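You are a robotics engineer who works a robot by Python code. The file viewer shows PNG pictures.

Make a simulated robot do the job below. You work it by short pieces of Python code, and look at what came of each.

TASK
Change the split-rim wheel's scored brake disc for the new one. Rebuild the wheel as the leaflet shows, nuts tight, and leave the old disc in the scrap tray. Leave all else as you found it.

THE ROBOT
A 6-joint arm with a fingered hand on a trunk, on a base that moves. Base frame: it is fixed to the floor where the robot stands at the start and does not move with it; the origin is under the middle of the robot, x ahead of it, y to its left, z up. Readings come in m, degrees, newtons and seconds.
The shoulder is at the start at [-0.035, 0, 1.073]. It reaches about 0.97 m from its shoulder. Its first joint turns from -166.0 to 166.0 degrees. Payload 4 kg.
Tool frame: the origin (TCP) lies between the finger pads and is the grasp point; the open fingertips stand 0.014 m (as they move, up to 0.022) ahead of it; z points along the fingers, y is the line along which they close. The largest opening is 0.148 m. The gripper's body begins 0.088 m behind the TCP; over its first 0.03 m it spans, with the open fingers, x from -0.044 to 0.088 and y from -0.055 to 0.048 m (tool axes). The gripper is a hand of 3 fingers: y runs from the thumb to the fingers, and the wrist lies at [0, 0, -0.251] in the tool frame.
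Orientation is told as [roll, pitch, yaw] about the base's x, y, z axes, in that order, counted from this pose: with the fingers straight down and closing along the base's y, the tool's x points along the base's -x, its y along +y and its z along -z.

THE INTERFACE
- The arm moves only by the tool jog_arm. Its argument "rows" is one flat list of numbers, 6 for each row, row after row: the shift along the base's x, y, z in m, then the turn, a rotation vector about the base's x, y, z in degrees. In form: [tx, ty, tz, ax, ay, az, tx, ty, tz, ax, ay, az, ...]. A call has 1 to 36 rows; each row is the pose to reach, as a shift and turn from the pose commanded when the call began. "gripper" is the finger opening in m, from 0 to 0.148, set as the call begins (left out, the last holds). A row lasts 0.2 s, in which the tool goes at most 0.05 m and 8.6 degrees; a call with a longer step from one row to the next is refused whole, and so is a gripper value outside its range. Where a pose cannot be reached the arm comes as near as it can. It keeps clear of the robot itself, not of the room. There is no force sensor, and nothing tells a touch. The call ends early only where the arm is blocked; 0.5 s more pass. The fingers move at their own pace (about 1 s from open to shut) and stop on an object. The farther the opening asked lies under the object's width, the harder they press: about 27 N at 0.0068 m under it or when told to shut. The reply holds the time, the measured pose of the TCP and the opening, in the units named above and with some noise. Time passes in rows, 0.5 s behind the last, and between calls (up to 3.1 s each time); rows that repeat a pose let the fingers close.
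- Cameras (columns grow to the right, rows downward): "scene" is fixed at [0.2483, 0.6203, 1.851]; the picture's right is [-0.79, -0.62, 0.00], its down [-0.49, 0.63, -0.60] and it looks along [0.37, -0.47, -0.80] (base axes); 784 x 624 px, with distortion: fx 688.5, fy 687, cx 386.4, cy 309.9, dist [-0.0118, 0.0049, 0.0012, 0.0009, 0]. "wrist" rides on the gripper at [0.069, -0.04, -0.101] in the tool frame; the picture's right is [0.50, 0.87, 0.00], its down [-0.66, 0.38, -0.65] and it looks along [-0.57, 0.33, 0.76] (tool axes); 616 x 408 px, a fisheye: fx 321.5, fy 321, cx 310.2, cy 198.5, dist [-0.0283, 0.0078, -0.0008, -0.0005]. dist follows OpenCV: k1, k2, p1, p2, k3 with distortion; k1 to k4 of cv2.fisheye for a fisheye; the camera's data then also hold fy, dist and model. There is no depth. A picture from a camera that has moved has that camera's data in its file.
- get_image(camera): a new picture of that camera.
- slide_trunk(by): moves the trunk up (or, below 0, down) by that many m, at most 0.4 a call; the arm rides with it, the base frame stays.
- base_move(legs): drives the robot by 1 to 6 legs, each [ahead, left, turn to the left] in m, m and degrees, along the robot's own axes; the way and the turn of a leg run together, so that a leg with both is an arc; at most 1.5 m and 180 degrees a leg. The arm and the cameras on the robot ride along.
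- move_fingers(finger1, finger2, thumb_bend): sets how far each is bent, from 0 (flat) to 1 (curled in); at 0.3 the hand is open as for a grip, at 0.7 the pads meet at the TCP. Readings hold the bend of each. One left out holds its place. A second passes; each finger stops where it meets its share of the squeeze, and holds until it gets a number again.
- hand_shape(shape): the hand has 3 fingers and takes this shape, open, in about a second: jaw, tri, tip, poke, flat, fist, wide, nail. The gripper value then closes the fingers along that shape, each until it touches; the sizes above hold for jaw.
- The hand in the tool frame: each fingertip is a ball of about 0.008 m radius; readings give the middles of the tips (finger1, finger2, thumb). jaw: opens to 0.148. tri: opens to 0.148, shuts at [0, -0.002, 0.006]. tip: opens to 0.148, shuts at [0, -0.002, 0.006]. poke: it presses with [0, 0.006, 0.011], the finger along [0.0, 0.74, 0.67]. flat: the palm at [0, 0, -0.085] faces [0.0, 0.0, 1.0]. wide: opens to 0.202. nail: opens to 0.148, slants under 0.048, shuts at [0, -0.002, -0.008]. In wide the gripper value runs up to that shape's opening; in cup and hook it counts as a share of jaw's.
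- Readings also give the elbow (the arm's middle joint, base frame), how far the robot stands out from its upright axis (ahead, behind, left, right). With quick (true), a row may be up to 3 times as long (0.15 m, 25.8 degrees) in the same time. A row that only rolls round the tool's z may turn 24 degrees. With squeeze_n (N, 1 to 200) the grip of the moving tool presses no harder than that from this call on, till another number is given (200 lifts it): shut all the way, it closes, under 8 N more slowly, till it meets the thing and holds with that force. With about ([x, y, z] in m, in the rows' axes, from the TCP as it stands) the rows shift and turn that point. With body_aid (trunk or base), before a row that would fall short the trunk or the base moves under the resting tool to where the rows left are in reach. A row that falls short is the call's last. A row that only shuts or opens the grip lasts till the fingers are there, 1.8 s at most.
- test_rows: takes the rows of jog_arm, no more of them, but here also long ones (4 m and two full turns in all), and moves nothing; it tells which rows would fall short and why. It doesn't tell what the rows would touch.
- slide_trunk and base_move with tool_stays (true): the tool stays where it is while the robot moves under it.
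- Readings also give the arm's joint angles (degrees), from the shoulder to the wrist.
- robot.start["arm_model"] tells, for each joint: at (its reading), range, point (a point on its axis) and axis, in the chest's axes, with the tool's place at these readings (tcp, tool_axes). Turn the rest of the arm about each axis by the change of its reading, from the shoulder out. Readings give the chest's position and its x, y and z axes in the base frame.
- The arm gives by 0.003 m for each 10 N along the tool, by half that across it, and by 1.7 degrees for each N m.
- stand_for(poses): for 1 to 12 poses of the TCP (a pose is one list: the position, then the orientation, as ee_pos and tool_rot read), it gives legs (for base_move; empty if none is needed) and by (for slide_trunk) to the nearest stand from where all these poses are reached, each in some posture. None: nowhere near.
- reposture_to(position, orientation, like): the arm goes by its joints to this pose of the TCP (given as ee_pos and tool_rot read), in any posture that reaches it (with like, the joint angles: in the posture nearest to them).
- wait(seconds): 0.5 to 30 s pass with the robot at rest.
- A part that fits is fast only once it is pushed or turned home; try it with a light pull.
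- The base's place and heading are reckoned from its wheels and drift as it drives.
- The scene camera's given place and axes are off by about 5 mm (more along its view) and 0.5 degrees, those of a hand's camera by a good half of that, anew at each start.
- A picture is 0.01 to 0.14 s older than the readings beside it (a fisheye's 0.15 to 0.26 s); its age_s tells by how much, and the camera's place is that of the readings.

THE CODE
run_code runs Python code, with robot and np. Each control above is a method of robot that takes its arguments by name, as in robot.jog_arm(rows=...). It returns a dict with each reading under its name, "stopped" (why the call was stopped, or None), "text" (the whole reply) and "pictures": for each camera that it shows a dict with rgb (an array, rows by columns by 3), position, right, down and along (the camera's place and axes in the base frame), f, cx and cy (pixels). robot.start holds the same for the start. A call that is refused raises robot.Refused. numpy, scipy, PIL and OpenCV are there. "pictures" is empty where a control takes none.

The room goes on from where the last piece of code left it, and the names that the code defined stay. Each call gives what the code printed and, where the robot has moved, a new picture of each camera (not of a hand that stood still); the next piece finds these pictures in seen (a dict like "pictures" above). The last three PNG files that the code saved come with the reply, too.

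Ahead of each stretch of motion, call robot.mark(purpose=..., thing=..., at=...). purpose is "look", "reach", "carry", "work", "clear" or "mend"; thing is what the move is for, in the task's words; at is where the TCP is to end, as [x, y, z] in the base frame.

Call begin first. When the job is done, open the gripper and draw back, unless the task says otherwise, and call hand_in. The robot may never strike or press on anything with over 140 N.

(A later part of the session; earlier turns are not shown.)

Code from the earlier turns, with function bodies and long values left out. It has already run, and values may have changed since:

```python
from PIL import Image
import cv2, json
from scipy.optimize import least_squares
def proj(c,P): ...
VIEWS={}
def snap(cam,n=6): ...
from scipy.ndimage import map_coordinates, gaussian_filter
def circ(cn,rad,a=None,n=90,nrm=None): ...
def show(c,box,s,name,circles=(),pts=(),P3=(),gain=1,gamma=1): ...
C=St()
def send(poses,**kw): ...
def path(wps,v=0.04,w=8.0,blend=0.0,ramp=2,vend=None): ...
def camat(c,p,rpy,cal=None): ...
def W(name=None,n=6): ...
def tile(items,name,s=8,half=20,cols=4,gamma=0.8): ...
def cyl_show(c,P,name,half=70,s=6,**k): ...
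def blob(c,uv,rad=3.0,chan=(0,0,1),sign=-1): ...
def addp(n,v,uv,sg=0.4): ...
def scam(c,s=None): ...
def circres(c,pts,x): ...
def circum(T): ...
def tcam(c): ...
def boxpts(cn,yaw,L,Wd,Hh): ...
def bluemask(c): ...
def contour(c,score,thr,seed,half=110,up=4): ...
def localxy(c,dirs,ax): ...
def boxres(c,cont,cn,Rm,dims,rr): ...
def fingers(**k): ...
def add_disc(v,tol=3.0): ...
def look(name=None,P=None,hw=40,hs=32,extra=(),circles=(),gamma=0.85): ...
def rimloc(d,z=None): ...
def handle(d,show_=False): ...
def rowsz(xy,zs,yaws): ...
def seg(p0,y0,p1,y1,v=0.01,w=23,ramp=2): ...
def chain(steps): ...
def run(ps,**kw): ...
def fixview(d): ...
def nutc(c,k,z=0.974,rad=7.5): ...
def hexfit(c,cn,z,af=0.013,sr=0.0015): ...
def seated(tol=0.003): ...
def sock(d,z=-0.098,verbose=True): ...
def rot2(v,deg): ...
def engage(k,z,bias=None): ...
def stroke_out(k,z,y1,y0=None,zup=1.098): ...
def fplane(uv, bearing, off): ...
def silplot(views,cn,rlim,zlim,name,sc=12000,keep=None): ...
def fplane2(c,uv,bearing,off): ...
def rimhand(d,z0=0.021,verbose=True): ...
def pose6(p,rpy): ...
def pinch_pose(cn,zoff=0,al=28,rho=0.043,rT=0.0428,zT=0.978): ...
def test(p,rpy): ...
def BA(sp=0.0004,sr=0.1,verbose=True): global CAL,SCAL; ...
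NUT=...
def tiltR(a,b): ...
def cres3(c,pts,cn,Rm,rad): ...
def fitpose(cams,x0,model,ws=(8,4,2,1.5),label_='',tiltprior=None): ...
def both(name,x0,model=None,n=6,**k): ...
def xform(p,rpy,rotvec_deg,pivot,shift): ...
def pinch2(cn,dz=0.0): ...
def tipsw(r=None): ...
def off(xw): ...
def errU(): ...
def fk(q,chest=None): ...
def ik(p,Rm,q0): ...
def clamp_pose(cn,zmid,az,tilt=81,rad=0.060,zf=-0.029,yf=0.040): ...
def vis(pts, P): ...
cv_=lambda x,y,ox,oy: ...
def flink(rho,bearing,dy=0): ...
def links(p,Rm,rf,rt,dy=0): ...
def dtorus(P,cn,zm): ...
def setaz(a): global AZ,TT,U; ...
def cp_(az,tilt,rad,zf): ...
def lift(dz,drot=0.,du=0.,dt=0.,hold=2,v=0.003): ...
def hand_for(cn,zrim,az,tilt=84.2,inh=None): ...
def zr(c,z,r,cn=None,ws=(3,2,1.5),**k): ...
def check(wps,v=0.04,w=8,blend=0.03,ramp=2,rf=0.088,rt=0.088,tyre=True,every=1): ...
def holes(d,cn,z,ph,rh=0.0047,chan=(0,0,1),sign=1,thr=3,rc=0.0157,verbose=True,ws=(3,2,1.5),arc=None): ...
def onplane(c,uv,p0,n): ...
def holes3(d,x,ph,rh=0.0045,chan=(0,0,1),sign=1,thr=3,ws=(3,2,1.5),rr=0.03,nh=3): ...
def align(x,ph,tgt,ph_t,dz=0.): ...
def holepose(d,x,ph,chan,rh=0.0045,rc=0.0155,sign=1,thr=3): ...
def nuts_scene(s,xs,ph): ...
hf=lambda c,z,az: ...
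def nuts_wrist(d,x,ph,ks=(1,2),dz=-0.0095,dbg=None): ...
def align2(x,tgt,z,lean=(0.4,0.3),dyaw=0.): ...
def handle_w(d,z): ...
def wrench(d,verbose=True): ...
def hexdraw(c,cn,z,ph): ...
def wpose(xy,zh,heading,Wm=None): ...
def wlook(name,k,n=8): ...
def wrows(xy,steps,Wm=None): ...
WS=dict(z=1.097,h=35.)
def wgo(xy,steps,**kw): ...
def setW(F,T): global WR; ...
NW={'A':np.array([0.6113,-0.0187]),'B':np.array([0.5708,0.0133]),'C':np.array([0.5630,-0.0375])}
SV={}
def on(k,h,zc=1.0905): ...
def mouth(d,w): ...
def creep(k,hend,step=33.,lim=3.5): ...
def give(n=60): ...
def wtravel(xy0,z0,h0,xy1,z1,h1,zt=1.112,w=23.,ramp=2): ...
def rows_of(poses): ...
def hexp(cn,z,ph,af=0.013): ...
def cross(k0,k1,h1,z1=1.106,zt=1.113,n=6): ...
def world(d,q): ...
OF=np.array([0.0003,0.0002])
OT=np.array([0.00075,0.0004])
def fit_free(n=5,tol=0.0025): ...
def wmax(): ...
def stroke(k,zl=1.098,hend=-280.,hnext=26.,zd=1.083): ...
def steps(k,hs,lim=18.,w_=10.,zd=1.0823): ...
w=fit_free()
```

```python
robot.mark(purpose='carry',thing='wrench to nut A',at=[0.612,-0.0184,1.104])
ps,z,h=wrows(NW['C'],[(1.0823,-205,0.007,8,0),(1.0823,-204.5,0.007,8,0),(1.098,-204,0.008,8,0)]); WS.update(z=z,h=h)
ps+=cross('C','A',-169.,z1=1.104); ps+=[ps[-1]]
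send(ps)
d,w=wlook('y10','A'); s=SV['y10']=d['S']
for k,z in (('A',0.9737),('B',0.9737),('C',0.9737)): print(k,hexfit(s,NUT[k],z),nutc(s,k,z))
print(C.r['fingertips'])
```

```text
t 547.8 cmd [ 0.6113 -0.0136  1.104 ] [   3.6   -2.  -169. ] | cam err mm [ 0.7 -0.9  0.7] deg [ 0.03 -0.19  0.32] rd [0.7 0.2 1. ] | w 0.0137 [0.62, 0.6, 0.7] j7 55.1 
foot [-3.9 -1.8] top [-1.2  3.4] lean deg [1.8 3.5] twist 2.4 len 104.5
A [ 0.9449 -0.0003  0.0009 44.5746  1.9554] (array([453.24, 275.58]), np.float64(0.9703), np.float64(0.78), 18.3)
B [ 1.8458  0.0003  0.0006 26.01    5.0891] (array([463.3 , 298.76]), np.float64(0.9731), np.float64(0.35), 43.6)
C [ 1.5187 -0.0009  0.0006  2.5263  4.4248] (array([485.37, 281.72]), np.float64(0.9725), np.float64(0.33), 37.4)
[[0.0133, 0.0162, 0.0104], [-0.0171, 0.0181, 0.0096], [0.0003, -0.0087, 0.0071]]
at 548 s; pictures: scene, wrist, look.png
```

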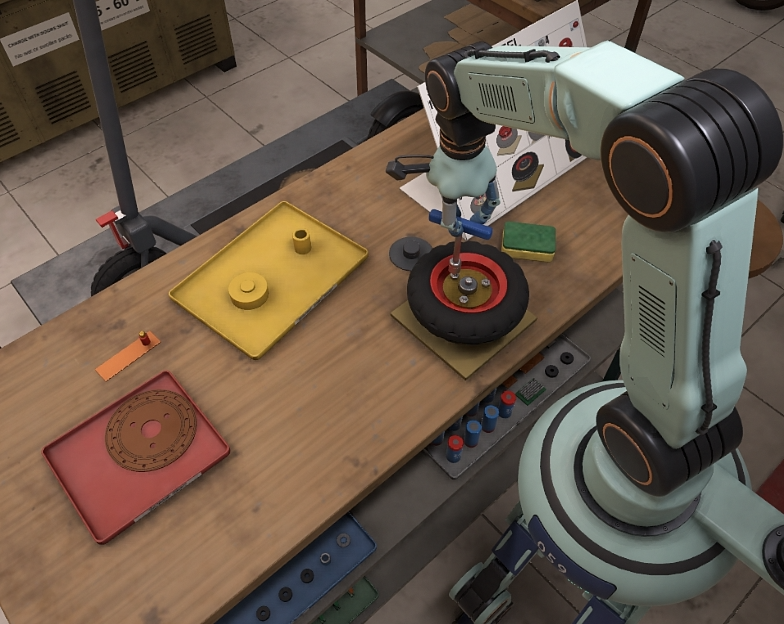

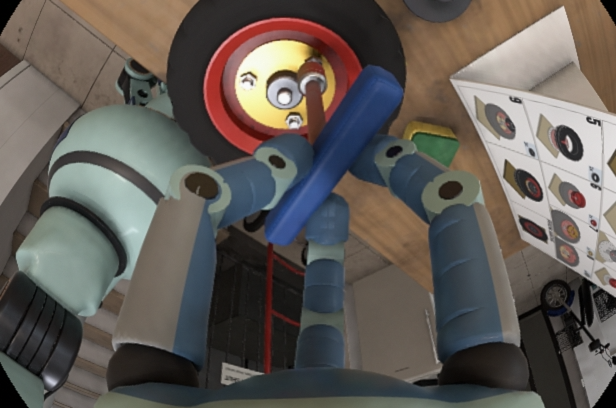

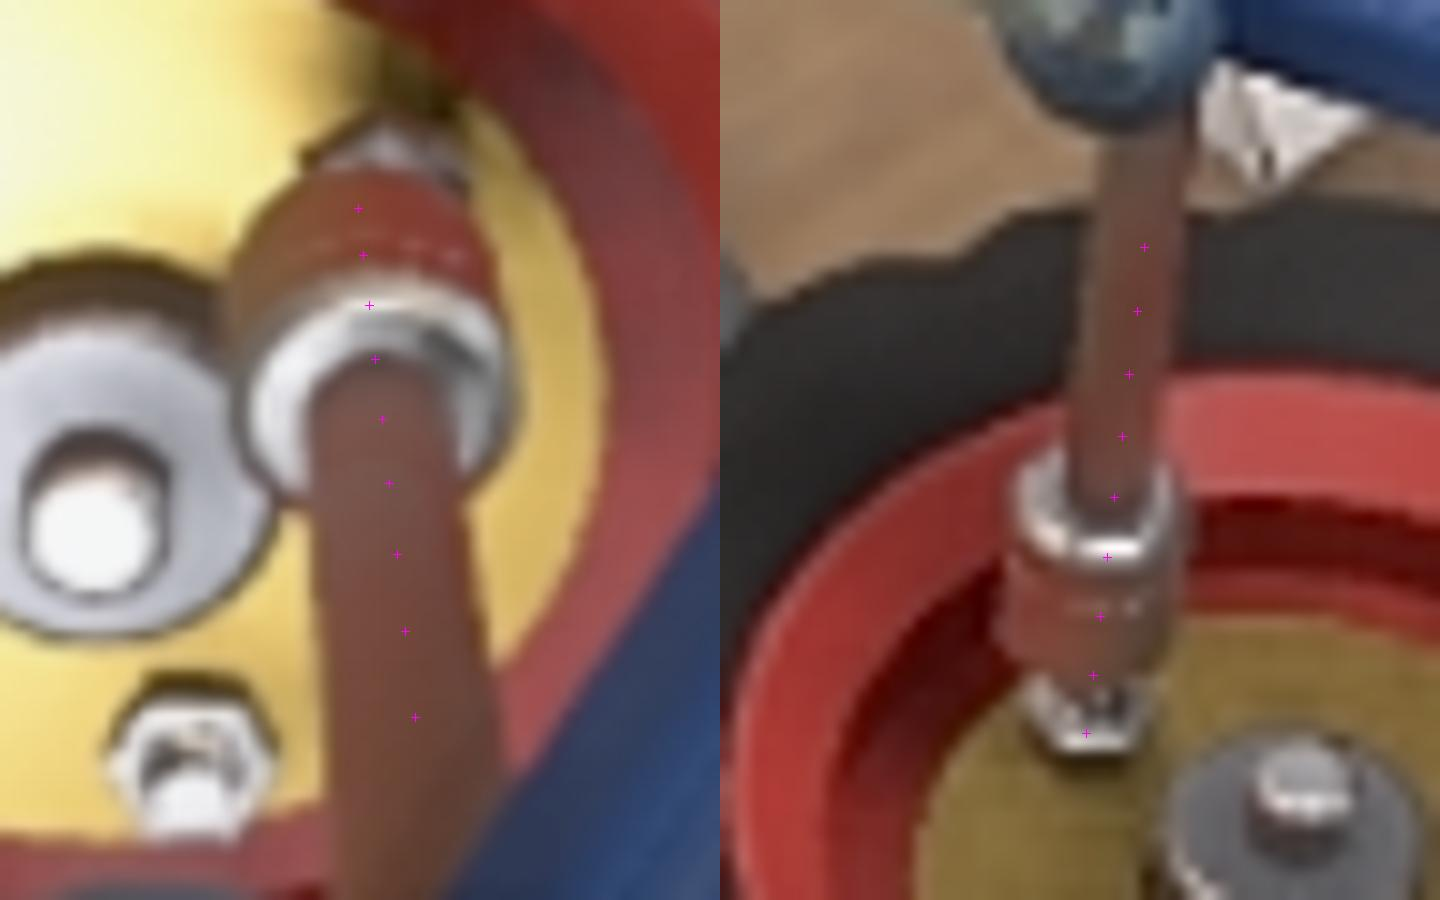

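```python
out=[]
for key,zs in (('y0',[-0.093]),('y10',[-0.093,-0.094,-0.095])):
    d=VIEWS[key]; s=SV[key]
    for z in zs:
        F=sock(d,z=z,verbose=False); P=world(d,np.r_[F,z]); u=proj(s,P)[0]; print(key,z,F,P,u)
        b=np.round(u); show(s,(b[0]-10,b[1]-12,b[0]+10,b[1]+18),20,'tmp.jpg',gamma=0.8,circles=[(P,0.0095),(P-[0,0,0.020],0.0095)],P3=[P]); out.append(np.array(Image.open('tmp.jpg')))
Image.fromarray(np.hstack(out)).save('a.png')
```

```text
y0 -0.093 [-0.0023 -0.0015] [ 0.6116 -0.0189  1.016 ] [456.5835 257.5502]
y10 -0.093 [-0.0039 -0.0018] [ 0.6126 -0.0174  1.011 ] [455.2752 259.8863]
y10 -0.094 [-0.0036 -0.0017] [ 0.6123 -0.0177  1.01  ] [455.4822 260.2538]
y10 -0.095 [-0.0033 -0.0015] [ 0.6121 -0.018   1.009 ] [455.6894 260.6212]
at 548 s; pictures: a.png
```

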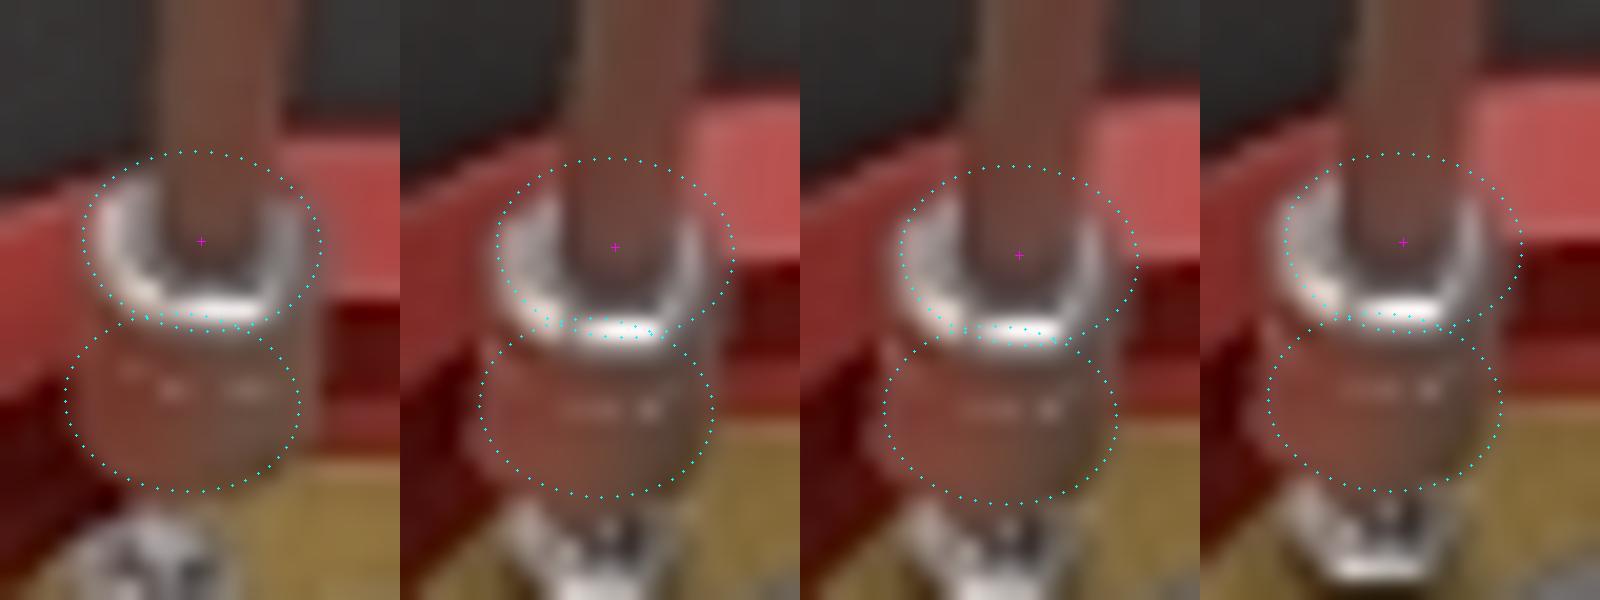

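```python
def socket_match(sref,Pref,s,P0):
    """pixel shift of the socket in s from the projection of P0, against a reference where it is at Pref"""
    a=np.radians(np.arange(0,360,10.)); pts=[]
    Q=np.vstack([circ((0,0,0),r,a) for r in (0,0.002,0.004,0.0055,0.007,0.008,0.009)]+[circ((0,0,-z),r,a) for r in (0.004,0.008) for z in (0.004,0.008)])
    u0=proj(sref,Pref+Q); u1=proj(s,P0+Q); g=lambda c,u:np.array([map_coordinates(cv2.GaussianBlur(c['rgb'][...,i].astype(np.float32),(0,0),0.7),[u[:,1],u[:,0]],order=3) for i in (1,2)]).ravel()
    t=g(sref,u0); t=(t-t.mean())/t.std()
    def f(x):
        v=g(s,u1+x); return (v-v.mean())/v.std()-t
    q=least_squares(f,[0.01,0.01],diff_step=None,x_scale=1,jac=lambda x:np.array([(f(x+e)-f(x-e))/0.1 for e in 0.05*np.eye(2)]).T); return q.x,1-np.mean(q.fun**2)/2
ref=VIEWS['y1']['S']; Pref=np.r_[NW['A'],1.0825-0.093]
for key,k,dz in (('a_now','A',0),('a_275','A',0),('y0','A',0),('y2','B',0),('y3','B',0),('y4','B',0),('y5','B',0),('y6','B',0.001),('y7','C',0.001),('y8','C',0.001),('y9','C',0.001),('y10','A',0.001)):
    d=VIEWS[key]; s=d['S']; z=d['cmd'][0][2]-0.093-dz; P0=np.r_[NW[k],z]; x,c=socket_match(ref,Pref,s,P0)
    J=np.array([proj(s,P0+e)[0]-proj(s,P0)[0] for e in 0.001*np.eye(3)]).T
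    F=sock(d,z=-0.093-dz,verbose=False); Pw=world(d,np.r_[F,-0.093-dz])
    print(key,k,d['cmd'][1][2],'px',x.round(2),'corr %.2f'%c,'scene says xy mm',np.linalg.solve(J[:,:2],x).round(1),'wrist says',((Pw[:2]-NW[k])*1e3).round(1))
print(J,NUT)
```

```text
a_now A -184.0 px [-0.15 -0.09] corr 0.98 scene says xy mm [ 0.3 -0. ] wrist says [-0.2 -1.3]
a_275 A -275.0 px [-0.09 -0.21] corr 0.97 scene says xy mm [ 0.4 -0.3] wrist says [-0.6 -1. ]
y0 A 26.0 px [ 0.47 -0.12] corr 0.96 scene says xy mm [-0.4 -0.7] wrist says [-0.4 -0.5]
y2 B -16.0 px [-0.51  0.09] corr 0.94 scene says xy mm [0.5 0.6] wrist says [0.1 0. ]
y3 B -17.5 px [-0.56 -0.12] corr 0.94 scene says xy mm [0.8 0.4] wrist says [ 0.1 -0.4]
y4 B 31.0 px [-0.47  0.31] corr 0.96 scene says xy mm [0.2 1. ] wrist says [-0.2  0. ]
y5 B 31.0 px [-0.36  0.31] corr 0.96 scene says xy mm [0.1 0.9] wrist says [-0.1 -0. ]
y6 B -185.0 px [-0.31 -0.04] corr 0.97 scene says xy mm [0.4 0.2] wrist says [-0.9 -1.8]
y7 C -18.0 px [-0.45  1.34] corr 0.98 scene says xy mm [-1.   2.8] wrist says [-0.7  2.5]
y8 C -17.0 px [ 0.07 -0.27] corr 0.97 scene says xy mm [ 0.2 -0.6] wrist says [ 0.6 -0.1]
y9 C 26.0 px [-0.03  0.31] corr 0.95 scene says xy mm [-0.3  0.6] wrist says [ 0.2 -0. ]
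y10 A -169.0 px [-1.06  0.54] corr 0.97 scene says xy mm [0.7 2. ] wrist says [0.3 0.7]
[[-0.5116 -0.3547  0.0489]
 [-0.2904  0.371  -0.4053]] {'A': array([ 0.6121, -0.0184]), 'B': array([0.5712, 0.0136]), 'C': array([ 0.5639, -0.0378])}
at 548 s; pictures: none, as the robot has not moved
```

```python
w=fit_free(8)
NW['A2']=NW['A']+[-0.0005,-0.0013]; NUT['A2']=NUT['A']
robot.mark(purpose='work',thing='nut A',at=[0.612,-0.0184,1.0825])
on('A2',-170.2-w['ang'],1.0878)
w=wrench(W(n=4))
steps('A2',[WS['h']-33],lim=22,w_=8.3)
```

```text
foot [-3.9 -1.8] top [-1.2  3.4] lean deg [1.8 3.5] twist 2.4 len 104.5
t 548.9 cmd [ 0.6108 -0.0155  1.0833] [   3.6   -2.1 -172.6] | cam err mm [ 0.5 -1.3  0.4] deg [-0.24 -0.35  0.39] rd [-0.2 -0.  -0. ] | w 0.0137 [0.62, 0.6, 0.7] j7 58.5 
   tips [[0.0125, 0.017, 0.0099], [-0.0171, 0.0181, 0.0096], [0.0003, -0.0087, 0.0071]] finger twist -2.1
   high by 0.2 mm
foot [-4.2 -1.5] top [-1.   3.4] lean deg [2.1 3.3] twist 2.3 len 104.6
t 550.2 cmd [ 0.6132 -0.0158  1.0823] [   3.6   -2.1 -205.6] | cam err mm [-1.   0.6 -0.1] deg [-0.16 -0.08  0.69] rd [-1.  -0.5  0.1] | w 0.0127 [0.62, 0.61, 0.7] j7 90.3 
   tips [[0.0173, 0.0127, 0.0088], [-0.0133, 0.0221, 0.0084], [-0.0005, -0.0095, 0.0082]] finger twist -17.1
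foot [-4.4 -1.7] top [-3.5  3.1] lean deg [0.6 3.3] twist 18.0 len 104.1
   == hand -206 twist 18.0 handle -187.6
at 550 s; pictures: scene, wrist
```

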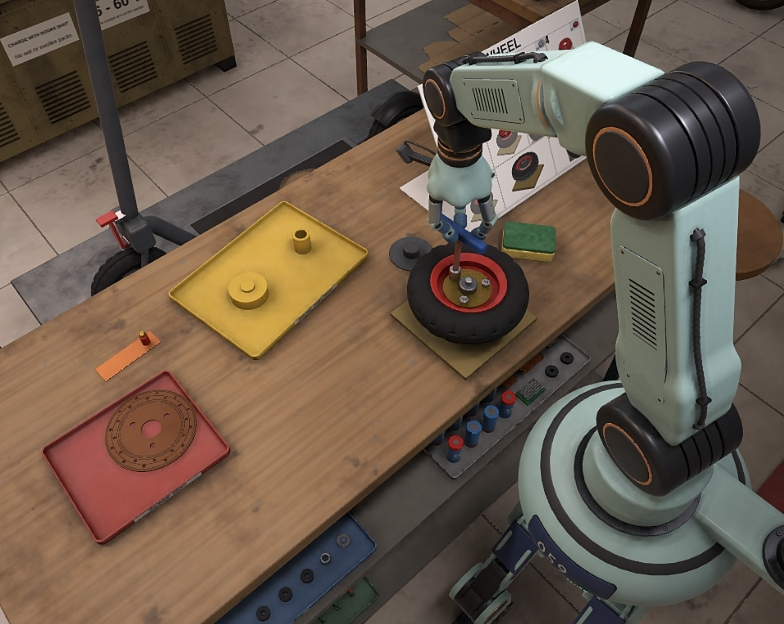

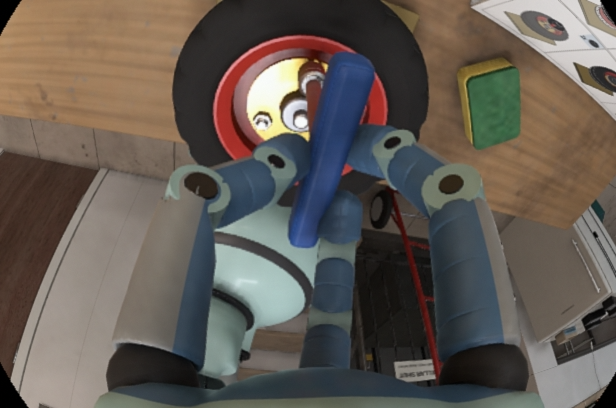

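```python
steps('A2',[WS['h']-14],lim=22,w_=7.)
```

```text
t 551.2 cmd [ 0.6141 -0.0163  1.0823] [   3.6   -2.1 -219.6] | cam err mm [-2.1  1.6  0.4] deg [0.04 0.01 0.55] rd [0.5 0.5 1.4] | w 0.0127 [0.62, 0.61, 0.7] j7 104.0 
   tips [[0.0173, 0.0127, 0.0088], [-0.0128, 0.0226, 0.0084], [-0.0005, -0.0095, 0.0082]] finger twist -18.2
foot [-4.2 -1.6] top [-3.2  3.3] lean deg [0.7 3.3] twist 18.9 len 104.5
   == hand -220 twist 18.9 handle -200.8
at 551 s; pictures: scene, wrist
```

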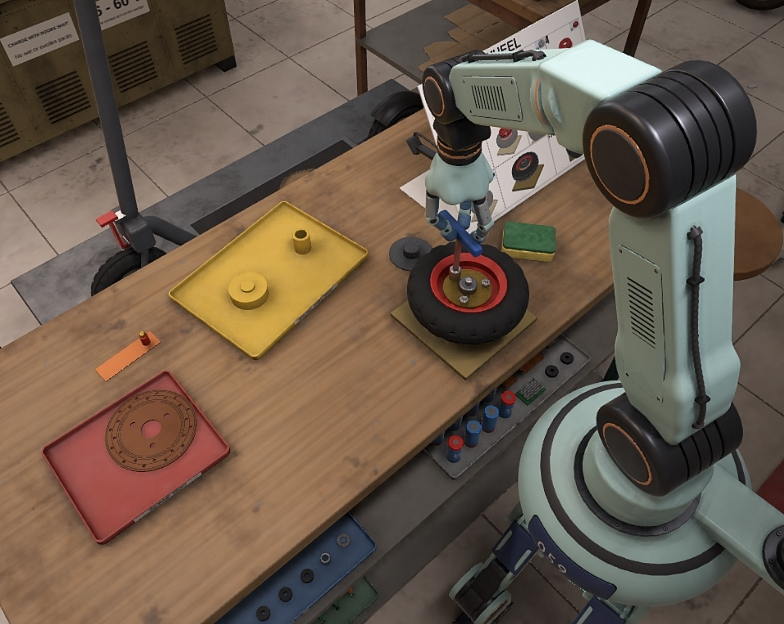

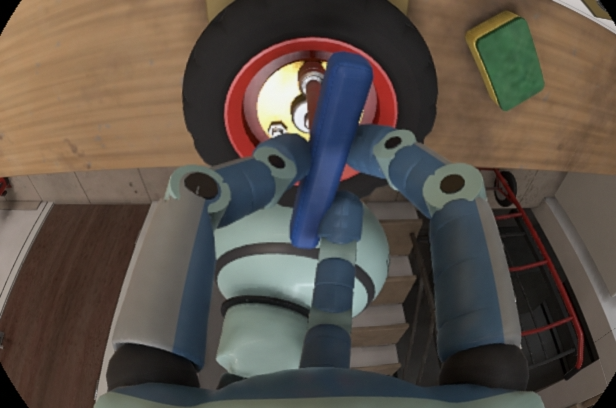

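```python
steps('A2',[WS['h']-13,WS['h']-26],lim=22.5,w_=6.5)
```

```text
t 551.9 cmd [ 0.6148 -0.017   1.0823] [   3.6   -2.1 -232.6] | cam err mm [-2.4  2.4  1. ] deg [-0.33 -0.32  1.36] rd [0.1 1.4 1.5] | w 0.0123 [0.62, 0.63, 0.7] j7 114.9 
   tips [[0.0179, 0.0103, 0.0102], [-0.0082, 0.0265, 0.0071], [-0.0004, -0.01, 0.0081]] finger twist -31.8
foot [  1.2 -11.9] top [-3.9  3. ] lean deg [-3.4 10. ] twist 25.0 len 104.5
   == hand -233 twist 25.0 handle -207.7
at 552 s; pictures: scene, wrist
```

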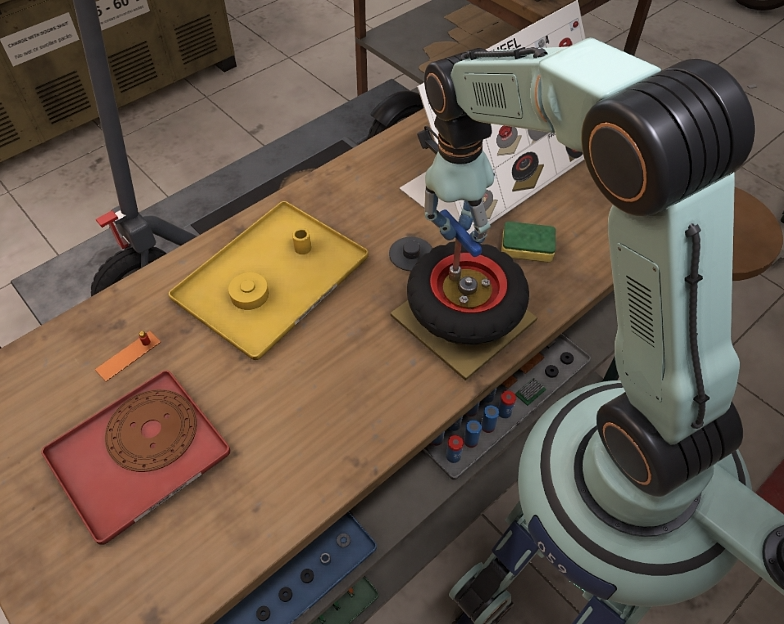

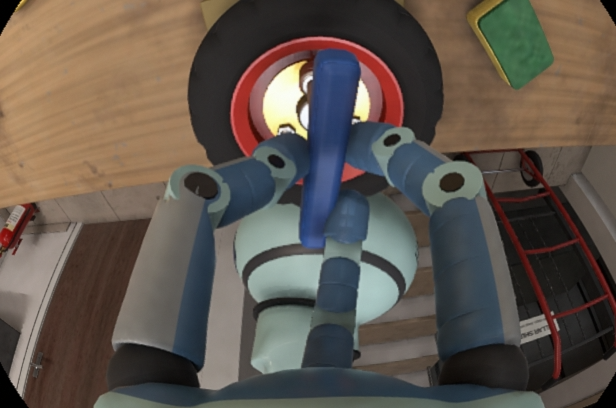

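```python
for k in ['w3','w4','w5','h1','h2','f1','f2','x0','x1','x2','x3']:
    d=VIEWS[k]; print(k,round(d['r']['time_s'],1),d['cmd'][0].round(4),d['cmd'][1].round(1),d['r']['gripper_width'])
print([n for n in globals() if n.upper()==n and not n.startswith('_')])
HOLD=np.array([0.9104,0.0395])
out=[]
for k in ['w5','h1','h2']:
    d=VIEWS[k]; u=proj(d,np.r_[HOLD,0.93])[0]; show(d,(u[0]-40,u[1]-40,u[0]+40,u[1]+60),6,'tmp.jpg',gamma=0.8,circles=[((*HOLD,0.92),0.011)]); out.append(np.array(Image.open('tmp.jpg').resize((480,600))))
Image.fromarray(np.hstack(out)).save('a.png')
s=scam(snap('scene',8)); u=proj(s,np.r_[HOLD,0.91])[0]; out=[]
for c in (s,SV['h1'],SV['h2']):
    show(c,(u[0]-20,u[1]-35,u[0]+20,u[1]+20),12,'tmp.jpg',gamma=0.8,circles=[((*HOLD,0.92),0.011)]); out.append(np.array(Image.open('tmp.jpg').resize((480,660))))
Image.fromarray(np.hstack(out)).save('b.png')
```

```text
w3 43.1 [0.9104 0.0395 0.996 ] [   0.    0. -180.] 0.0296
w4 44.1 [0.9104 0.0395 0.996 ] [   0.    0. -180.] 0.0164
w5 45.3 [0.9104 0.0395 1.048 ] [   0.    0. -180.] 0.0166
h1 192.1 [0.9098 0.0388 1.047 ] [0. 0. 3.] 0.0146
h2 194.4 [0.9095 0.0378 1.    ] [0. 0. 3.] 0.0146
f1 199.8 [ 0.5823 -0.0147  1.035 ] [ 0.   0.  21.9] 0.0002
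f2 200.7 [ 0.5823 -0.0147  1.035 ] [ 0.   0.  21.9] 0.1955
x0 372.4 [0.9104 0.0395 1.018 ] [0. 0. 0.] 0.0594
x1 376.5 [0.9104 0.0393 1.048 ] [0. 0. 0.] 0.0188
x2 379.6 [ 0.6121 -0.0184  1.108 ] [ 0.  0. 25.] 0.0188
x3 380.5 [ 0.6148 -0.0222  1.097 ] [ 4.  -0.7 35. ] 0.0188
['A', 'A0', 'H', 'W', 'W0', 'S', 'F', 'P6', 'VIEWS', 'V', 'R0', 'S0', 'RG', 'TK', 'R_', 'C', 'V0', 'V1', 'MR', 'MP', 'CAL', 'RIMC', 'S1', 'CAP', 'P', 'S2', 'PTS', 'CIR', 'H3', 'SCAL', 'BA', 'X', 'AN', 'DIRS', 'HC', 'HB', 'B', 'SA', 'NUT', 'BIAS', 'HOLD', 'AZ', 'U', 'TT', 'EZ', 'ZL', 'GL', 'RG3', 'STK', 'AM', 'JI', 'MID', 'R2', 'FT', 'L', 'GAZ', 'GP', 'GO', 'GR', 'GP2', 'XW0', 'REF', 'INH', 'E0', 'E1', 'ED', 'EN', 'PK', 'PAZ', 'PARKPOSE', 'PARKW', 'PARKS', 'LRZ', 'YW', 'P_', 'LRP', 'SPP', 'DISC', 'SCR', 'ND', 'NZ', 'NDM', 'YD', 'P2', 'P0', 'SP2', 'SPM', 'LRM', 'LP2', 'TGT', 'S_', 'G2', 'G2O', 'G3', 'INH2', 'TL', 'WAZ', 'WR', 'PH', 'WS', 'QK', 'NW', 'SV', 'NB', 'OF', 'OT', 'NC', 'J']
at 552 s; pictures: a.png, b.png
```

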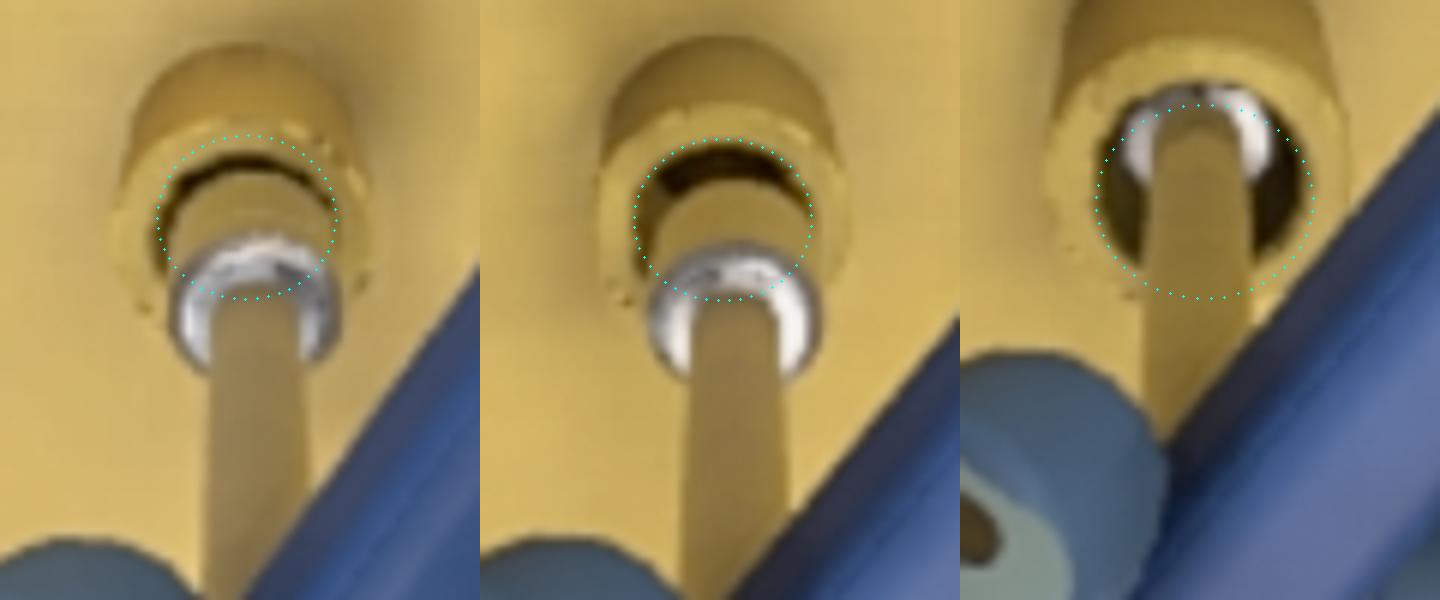

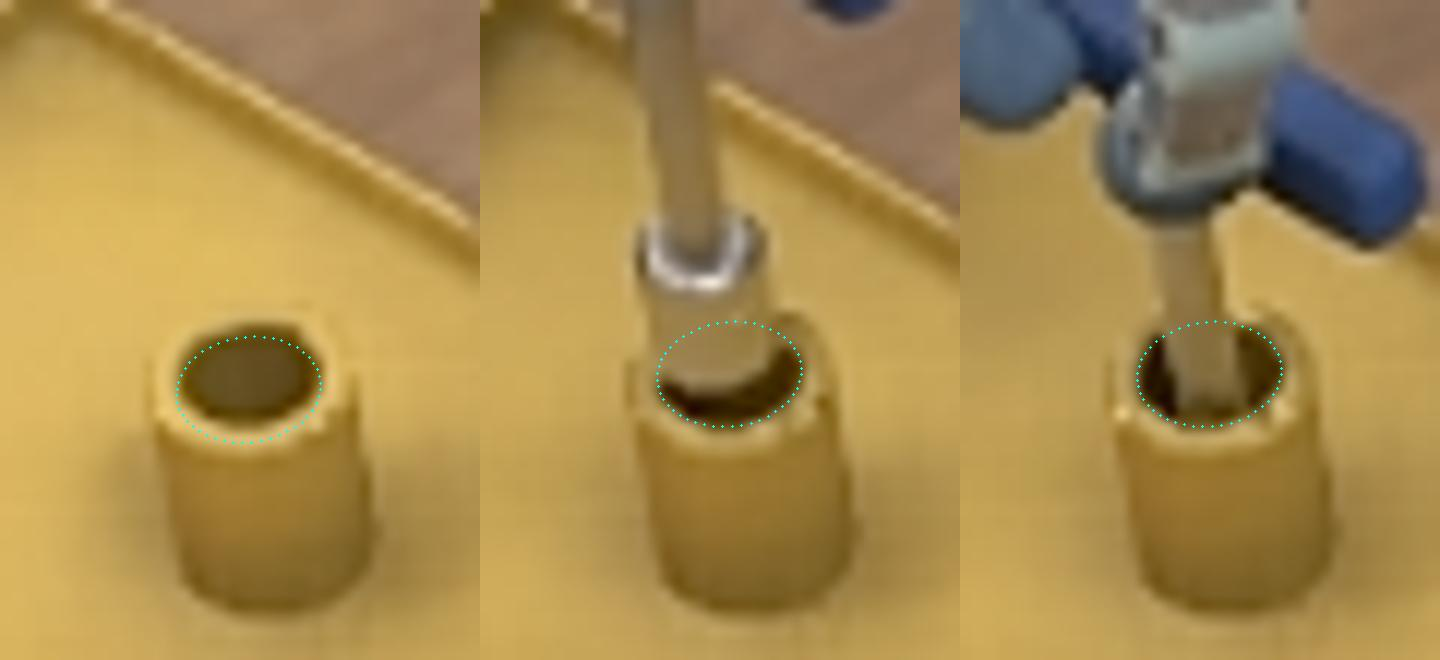

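```python
HM=np.array([0.9108,0.0388])
ps,z,h=wrows(NW['A2'],[(1.0823,-195,0.007,8,0),(1.098,-194.5,0.008,8,0)])
p0,r0=C.p.copy(),C.rpy.copy()
C.p,C.rpy=ps[-1]
wp=[pose6(*wpose(NW['A2'],1.122,-193)),pose6(*wpose((0.74,0.006),1.118,-187)),pose6(*wpose((0.875,0.032),1.056,-182)),pose6(*wpose(HM,1.044,-181))]
ps+=path(wp,v=0.032,w=8,blend=0.03,ramp=3); ps+=[ps[-1]]*2
C.p,C.rpy=p0,r0
for p,o in ps: print(p.round(4),o.round(1))
print(robot.test_rows(rows=rows_of(ps))['text'])
```

```text
[ 0.6144 -0.0166  1.0823] [   3.6   -2.1 -225.1]
[ 0.614  -0.0162  1.0823] [   3.6   -2.1 -217.6]
[ 0.6135 -0.0159  1.0823] [   3.6   -2.1 -210.1]
[ 0.613  -0.0157  1.0823] [   3.6   -2.1 -202.5]
[ 0.6124 -0.0155  1.0823] [   3.6   -2.1 -195. ]
[ 0.6124 -0.0155  1.0902] [   3.6   -2.1 -194.8]
[ 0.6124 -0.0155  1.098 ] [   3.6   -2.1 -194.5]
[ 0.6124 -0.0155  1.1083] [   3.6   -2.1 -193.9]
[ 0.6235 -0.0132  1.1217] [   3.6   -2.1 -192.5]
[ 0.6536 -0.0072  1.1208] [   3.6   -2.1 -191.1]
[ 0.6837 -0.0011  1.1198] [   3.6   -2.1 -189.7]
[0.7138 0.0049 1.1188] [   3.6   -2.1 -188.2]
[0.7435 0.0108 1.1142] [   3.6   -2.1 -186.9]
[0.7718 0.0163 1.1036] [   3.6   -2.1 -185.8]
[0.7993 0.0216 1.0909] [   3.6   -2.1 -184.8]
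[0.8268 0.027  1.0783] [   3.6   -2.1 -183.8]
[0.8542 0.0323 1.0656] [   3.6   -2.1 -182.8]
[0.8821 0.0376 1.0539] [   3.6   -2.1 -181.8]
[0.9012 0.0413 1.0473] [   3.6   -2.1 -181.3]
[0.9107 0.0431 1.044 ] [   3.6   -2.1 -181. ]
[0.9107 0.0431 1.044 ] [   3.6   -2.1 -181. ]
[0.9107 0.0431 1.044 ] [   3.6   -2.1 -181. ]
every row is in reach
fingertips at the last pose, as now bent (base frame): [[0.928, 0.032, 1.034], [0.902, 0.017, 1.039], [0.91, 0.053, 1.035]]
at 552 s; pictures: scene, wrist
```

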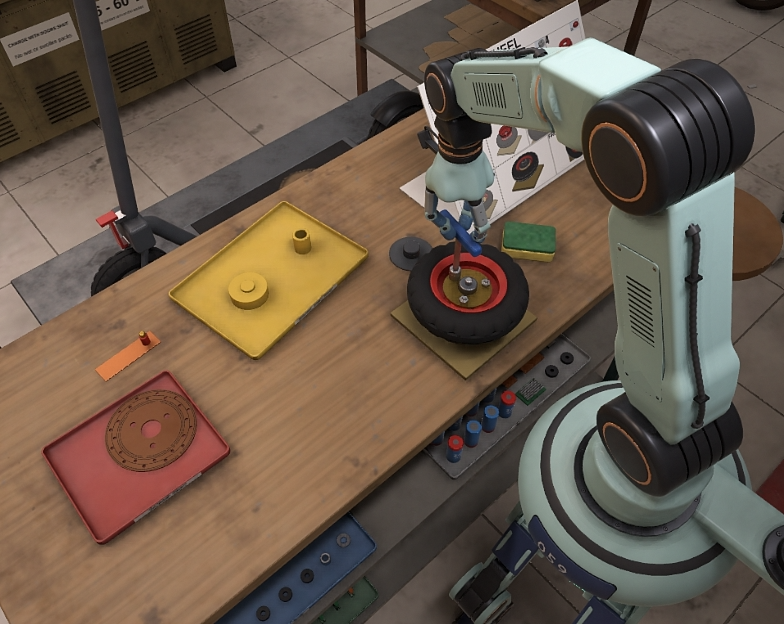

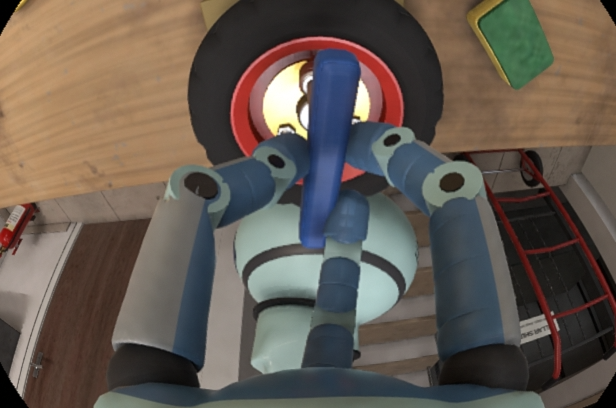

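```python
robot.mark(purpose='carry',thing='wrench',at=[0.9107,0.043,0.998])
send(ps); WS.update(z=1.044,h=-181.)
d=W('z0',8); w=wrench(d); s=SV['z0']=scam(snap('scene',8))
print('mouth',mouth(d,dict(F=w['F']+OF,ax=(w['T']+OT-w['F']-OF)/0.085)),'target',HM)
out=[]
for k in ['w5','z0']:
    d_=VIEWS[k]; u=proj(d_,np.r_[HOLD,0.93])[0]; show(d_,(u[0]-40,u[1]-40,u[0]+40,u[1]+60),6,'tmp.jpg',gamma=0.8,circles=[((*HOLD,0.923),0.0105)]); out.append(np.array(Image.open('tmp.jpg').resize((480,600))))
u=proj(s,np.r_[HOLD,0.91])[0]
for c in (SV['Sw5'],s):
    show(c,(u[0]-20,u[1]-32,u[0]+20,u[1]+18),12,'tmp.jpg',gamma=0.8); out.append(np.array(Image.open('tmp.jpg').resize((480,600))))
Image.fromarray(np.hstack(out)).save('a.png')
for k in 'ABC': print(k,hexfit(s,NUT[k],0.9737),nutc(s,k,0.9737))
```

```text
t 556.5 cmd [0.9107 0.0431 1.044 ] [   3.6   -2.1 -181. ] | cam err mm [-1.2 -1.  -0.5] deg [ 0.37 -0.17 -0.16] rd [-1.8 -0.4  0.4] | w 0.0139 [0.62, 0.6, 0.7] j7 83.5 
foot [-5.3 -1.9] top [-1.7  3.9] lean deg [2.4 3.9] twist 2.7 len 103.0
mouth [0.9124 0.039 ] target [0.9108 0.0388]
A [ 2.154  -0.0003 -0.0003 12.2931  4.2   ] (array([454.46, 274.32]), np.float64(0.974), np.float64(0.29), 40.0)
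B [ 1.7953  0.0003  0.0006 25.6561  5.0736] (array([463.3, 298.7]), np.float64(0.9732), np.float64(0.36), 44.0)
C [ 0.1167 -0.0015 -0.0003 20.9342  0.089 ] (array([485.06, 281.06]), np.float64(0.974), np.float64(0.08), 123.7)
at 556 s; pictures: scene, wrist, a.png
```

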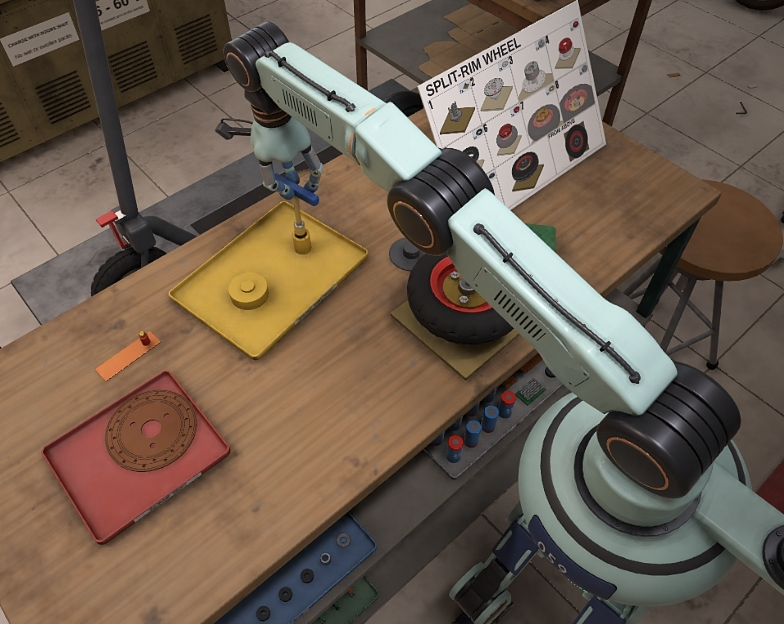

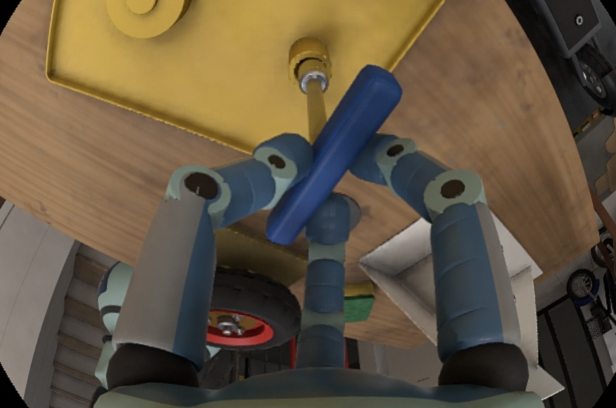

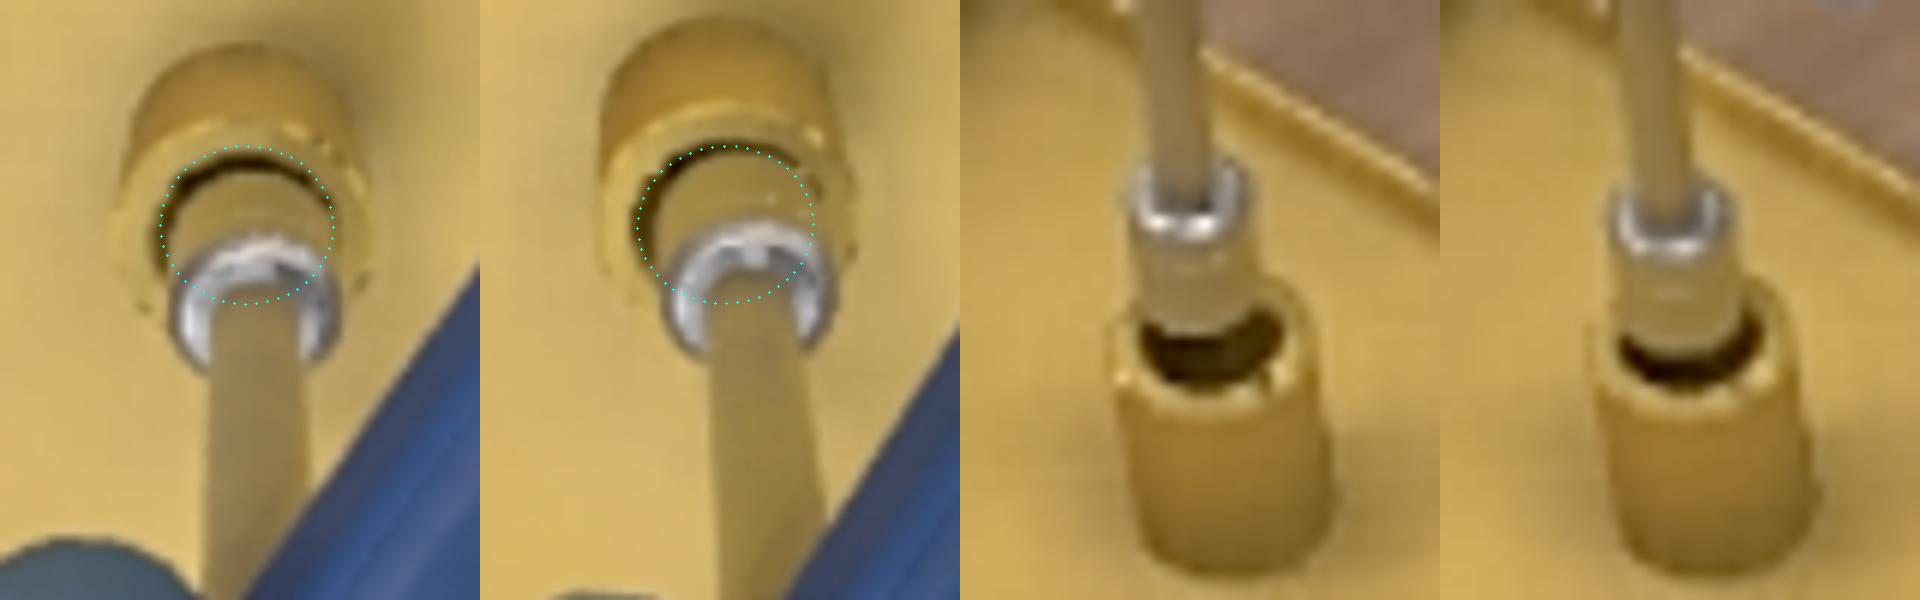

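```python
w=fit_free(8); HM2=HM-[0.0004,0]
wgo(HM2,[(1.042,-182.,0.007,8,0),(1.031,-182.,0.004,8,0)])
dz=0.5*(C.hp[2]+C.r['ee_pos'][2])-C.p[2]; print('high by %.1f'%(dz*1e3))
d=W('z1',6); w=wrench(d); s=scam(snap('scene',6))
u=proj(d,np.r_[HOLD,0.93])[0]; show(d,(u[0]-40,u[1]-40,u[0]+40,u[1]+60),6,'tmp.jpg',gamma=0.8); out=[np.array(Image.open('tmp.jpg').resize((480,600)))]
u=proj(s,np.r_[HOLD,0.91])[0]; show(s,(u[0]-20,u[1]-32,u[0]+20,u[1]+18),12,'tmp.jpg',gamma=0.8); out.append(np.array(Image.open('tmp.jpg').resize((480,600))))
Image.fromarray(np.hstack(out)).save('a.png')
```

```text
foot [-5.3 -1.9] top [-1.7  3.9] lean deg [2.4 3.9] twist 2.6 len 103.0
t 557.7 cmd [0.9099 0.0437 1.0311] [   4.1   -2.7 -182. ] | cam err mm [-2.7  1.   6.7] deg [0.27 0.3  0.34] rd [-1.7  1.3  6.4] | w 0.0137 [0.62, 0.6, 0.7] j7 84.2 
   tips [[0.0127, 0.017, 0.0091], [-0.0171, 0.018, 0.0085], [0.0003, -0.0088, 0.0067]] finger twist -1.9
high by 6.5
foot [-0.  -9.3] top [-0.9  4.8] lean deg [-0.6  9.5] twist 2.0 len 103.3
at 558 s; pictures: scene, wrist, a.png
```

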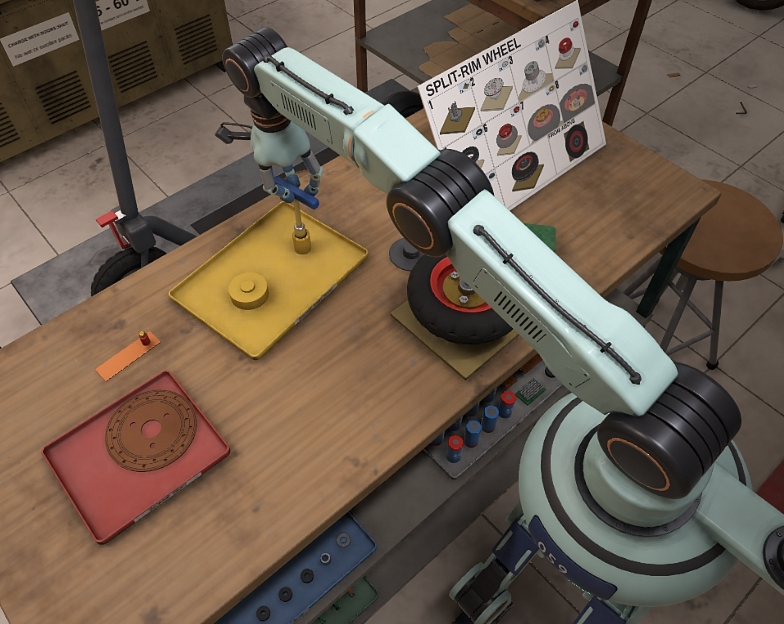

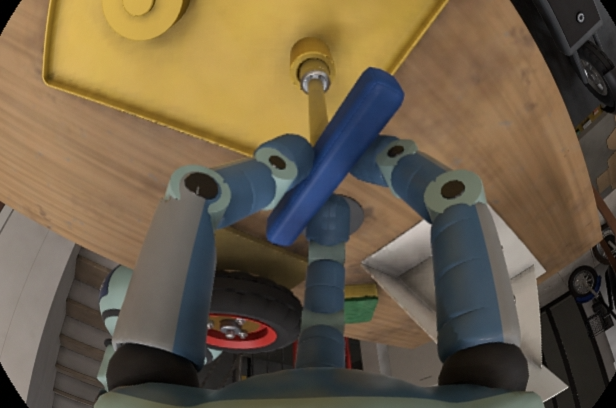

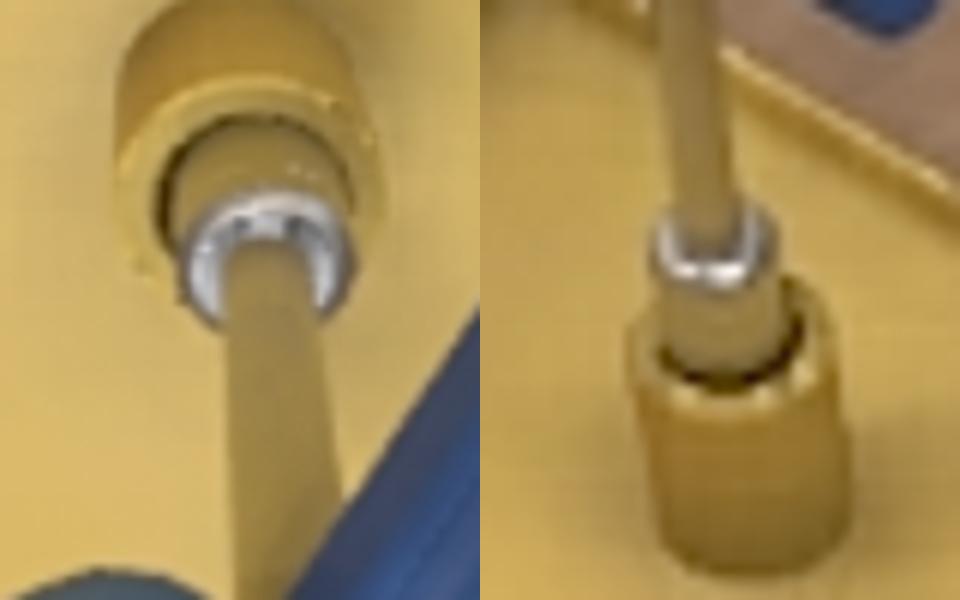

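```python
robot.mark(purpose='mend',thing='wrench',at=[0.9085,0.044,1.031])
HM3=HM2+[-0.0015,0.0003]
ps=[wpose(HM2,1.040,-182),wpose(HM3,1.0405,-182),wpose(HM3,1.0385,-182),wpose(HM3,1.036,-182),wpose(HM3,1.033,-182)]
send(ps); WS.update(z=1.033)
dz=0.5*(C.hp[2]+C.r['ee_pos'][2])-C.p[2]; print('high by %.1f'%(dz*1e3))
def hlook():
    d=W('z1',6); s=scam(snap('scene',6))
    u=proj(d,np.r_[HOLD,0.93])[0]; show(d,(u[0]-40,u[1]-40,u[0]+40,u[1]+60),6,'tmp.jpg',gamma=0.8); out=[np.array(Image.open('tmp.jpg').resize((480,600)))]
    u=proj(s,np.r_[HOLD,0.91])[0]; show(s,(u[0]-20,u[1]-32,u[0]+20,u[1]+18),12,'tmp.jpg',gamma=0.8); out.append(np.array(Image.open('tmp.jpg').resize((480,600))))
    Image.fromarray(np.hstack(out)).save('a.png')
hlook()
```

```text
t 559.0 cmd [0.9084 0.044  1.0331] [   4.1   -2.7 -182. ] | cam err mm [ 0.9  0.6 -0.3] deg [ 0.18 -0.03  0.27] rd [-0.9  0.8  0. ] | w 0.0142 [0.62, 0.6, 0.7] j7 84.2 
high by -0.1
at 559 s; pictures: scene, wrist, a.png
```

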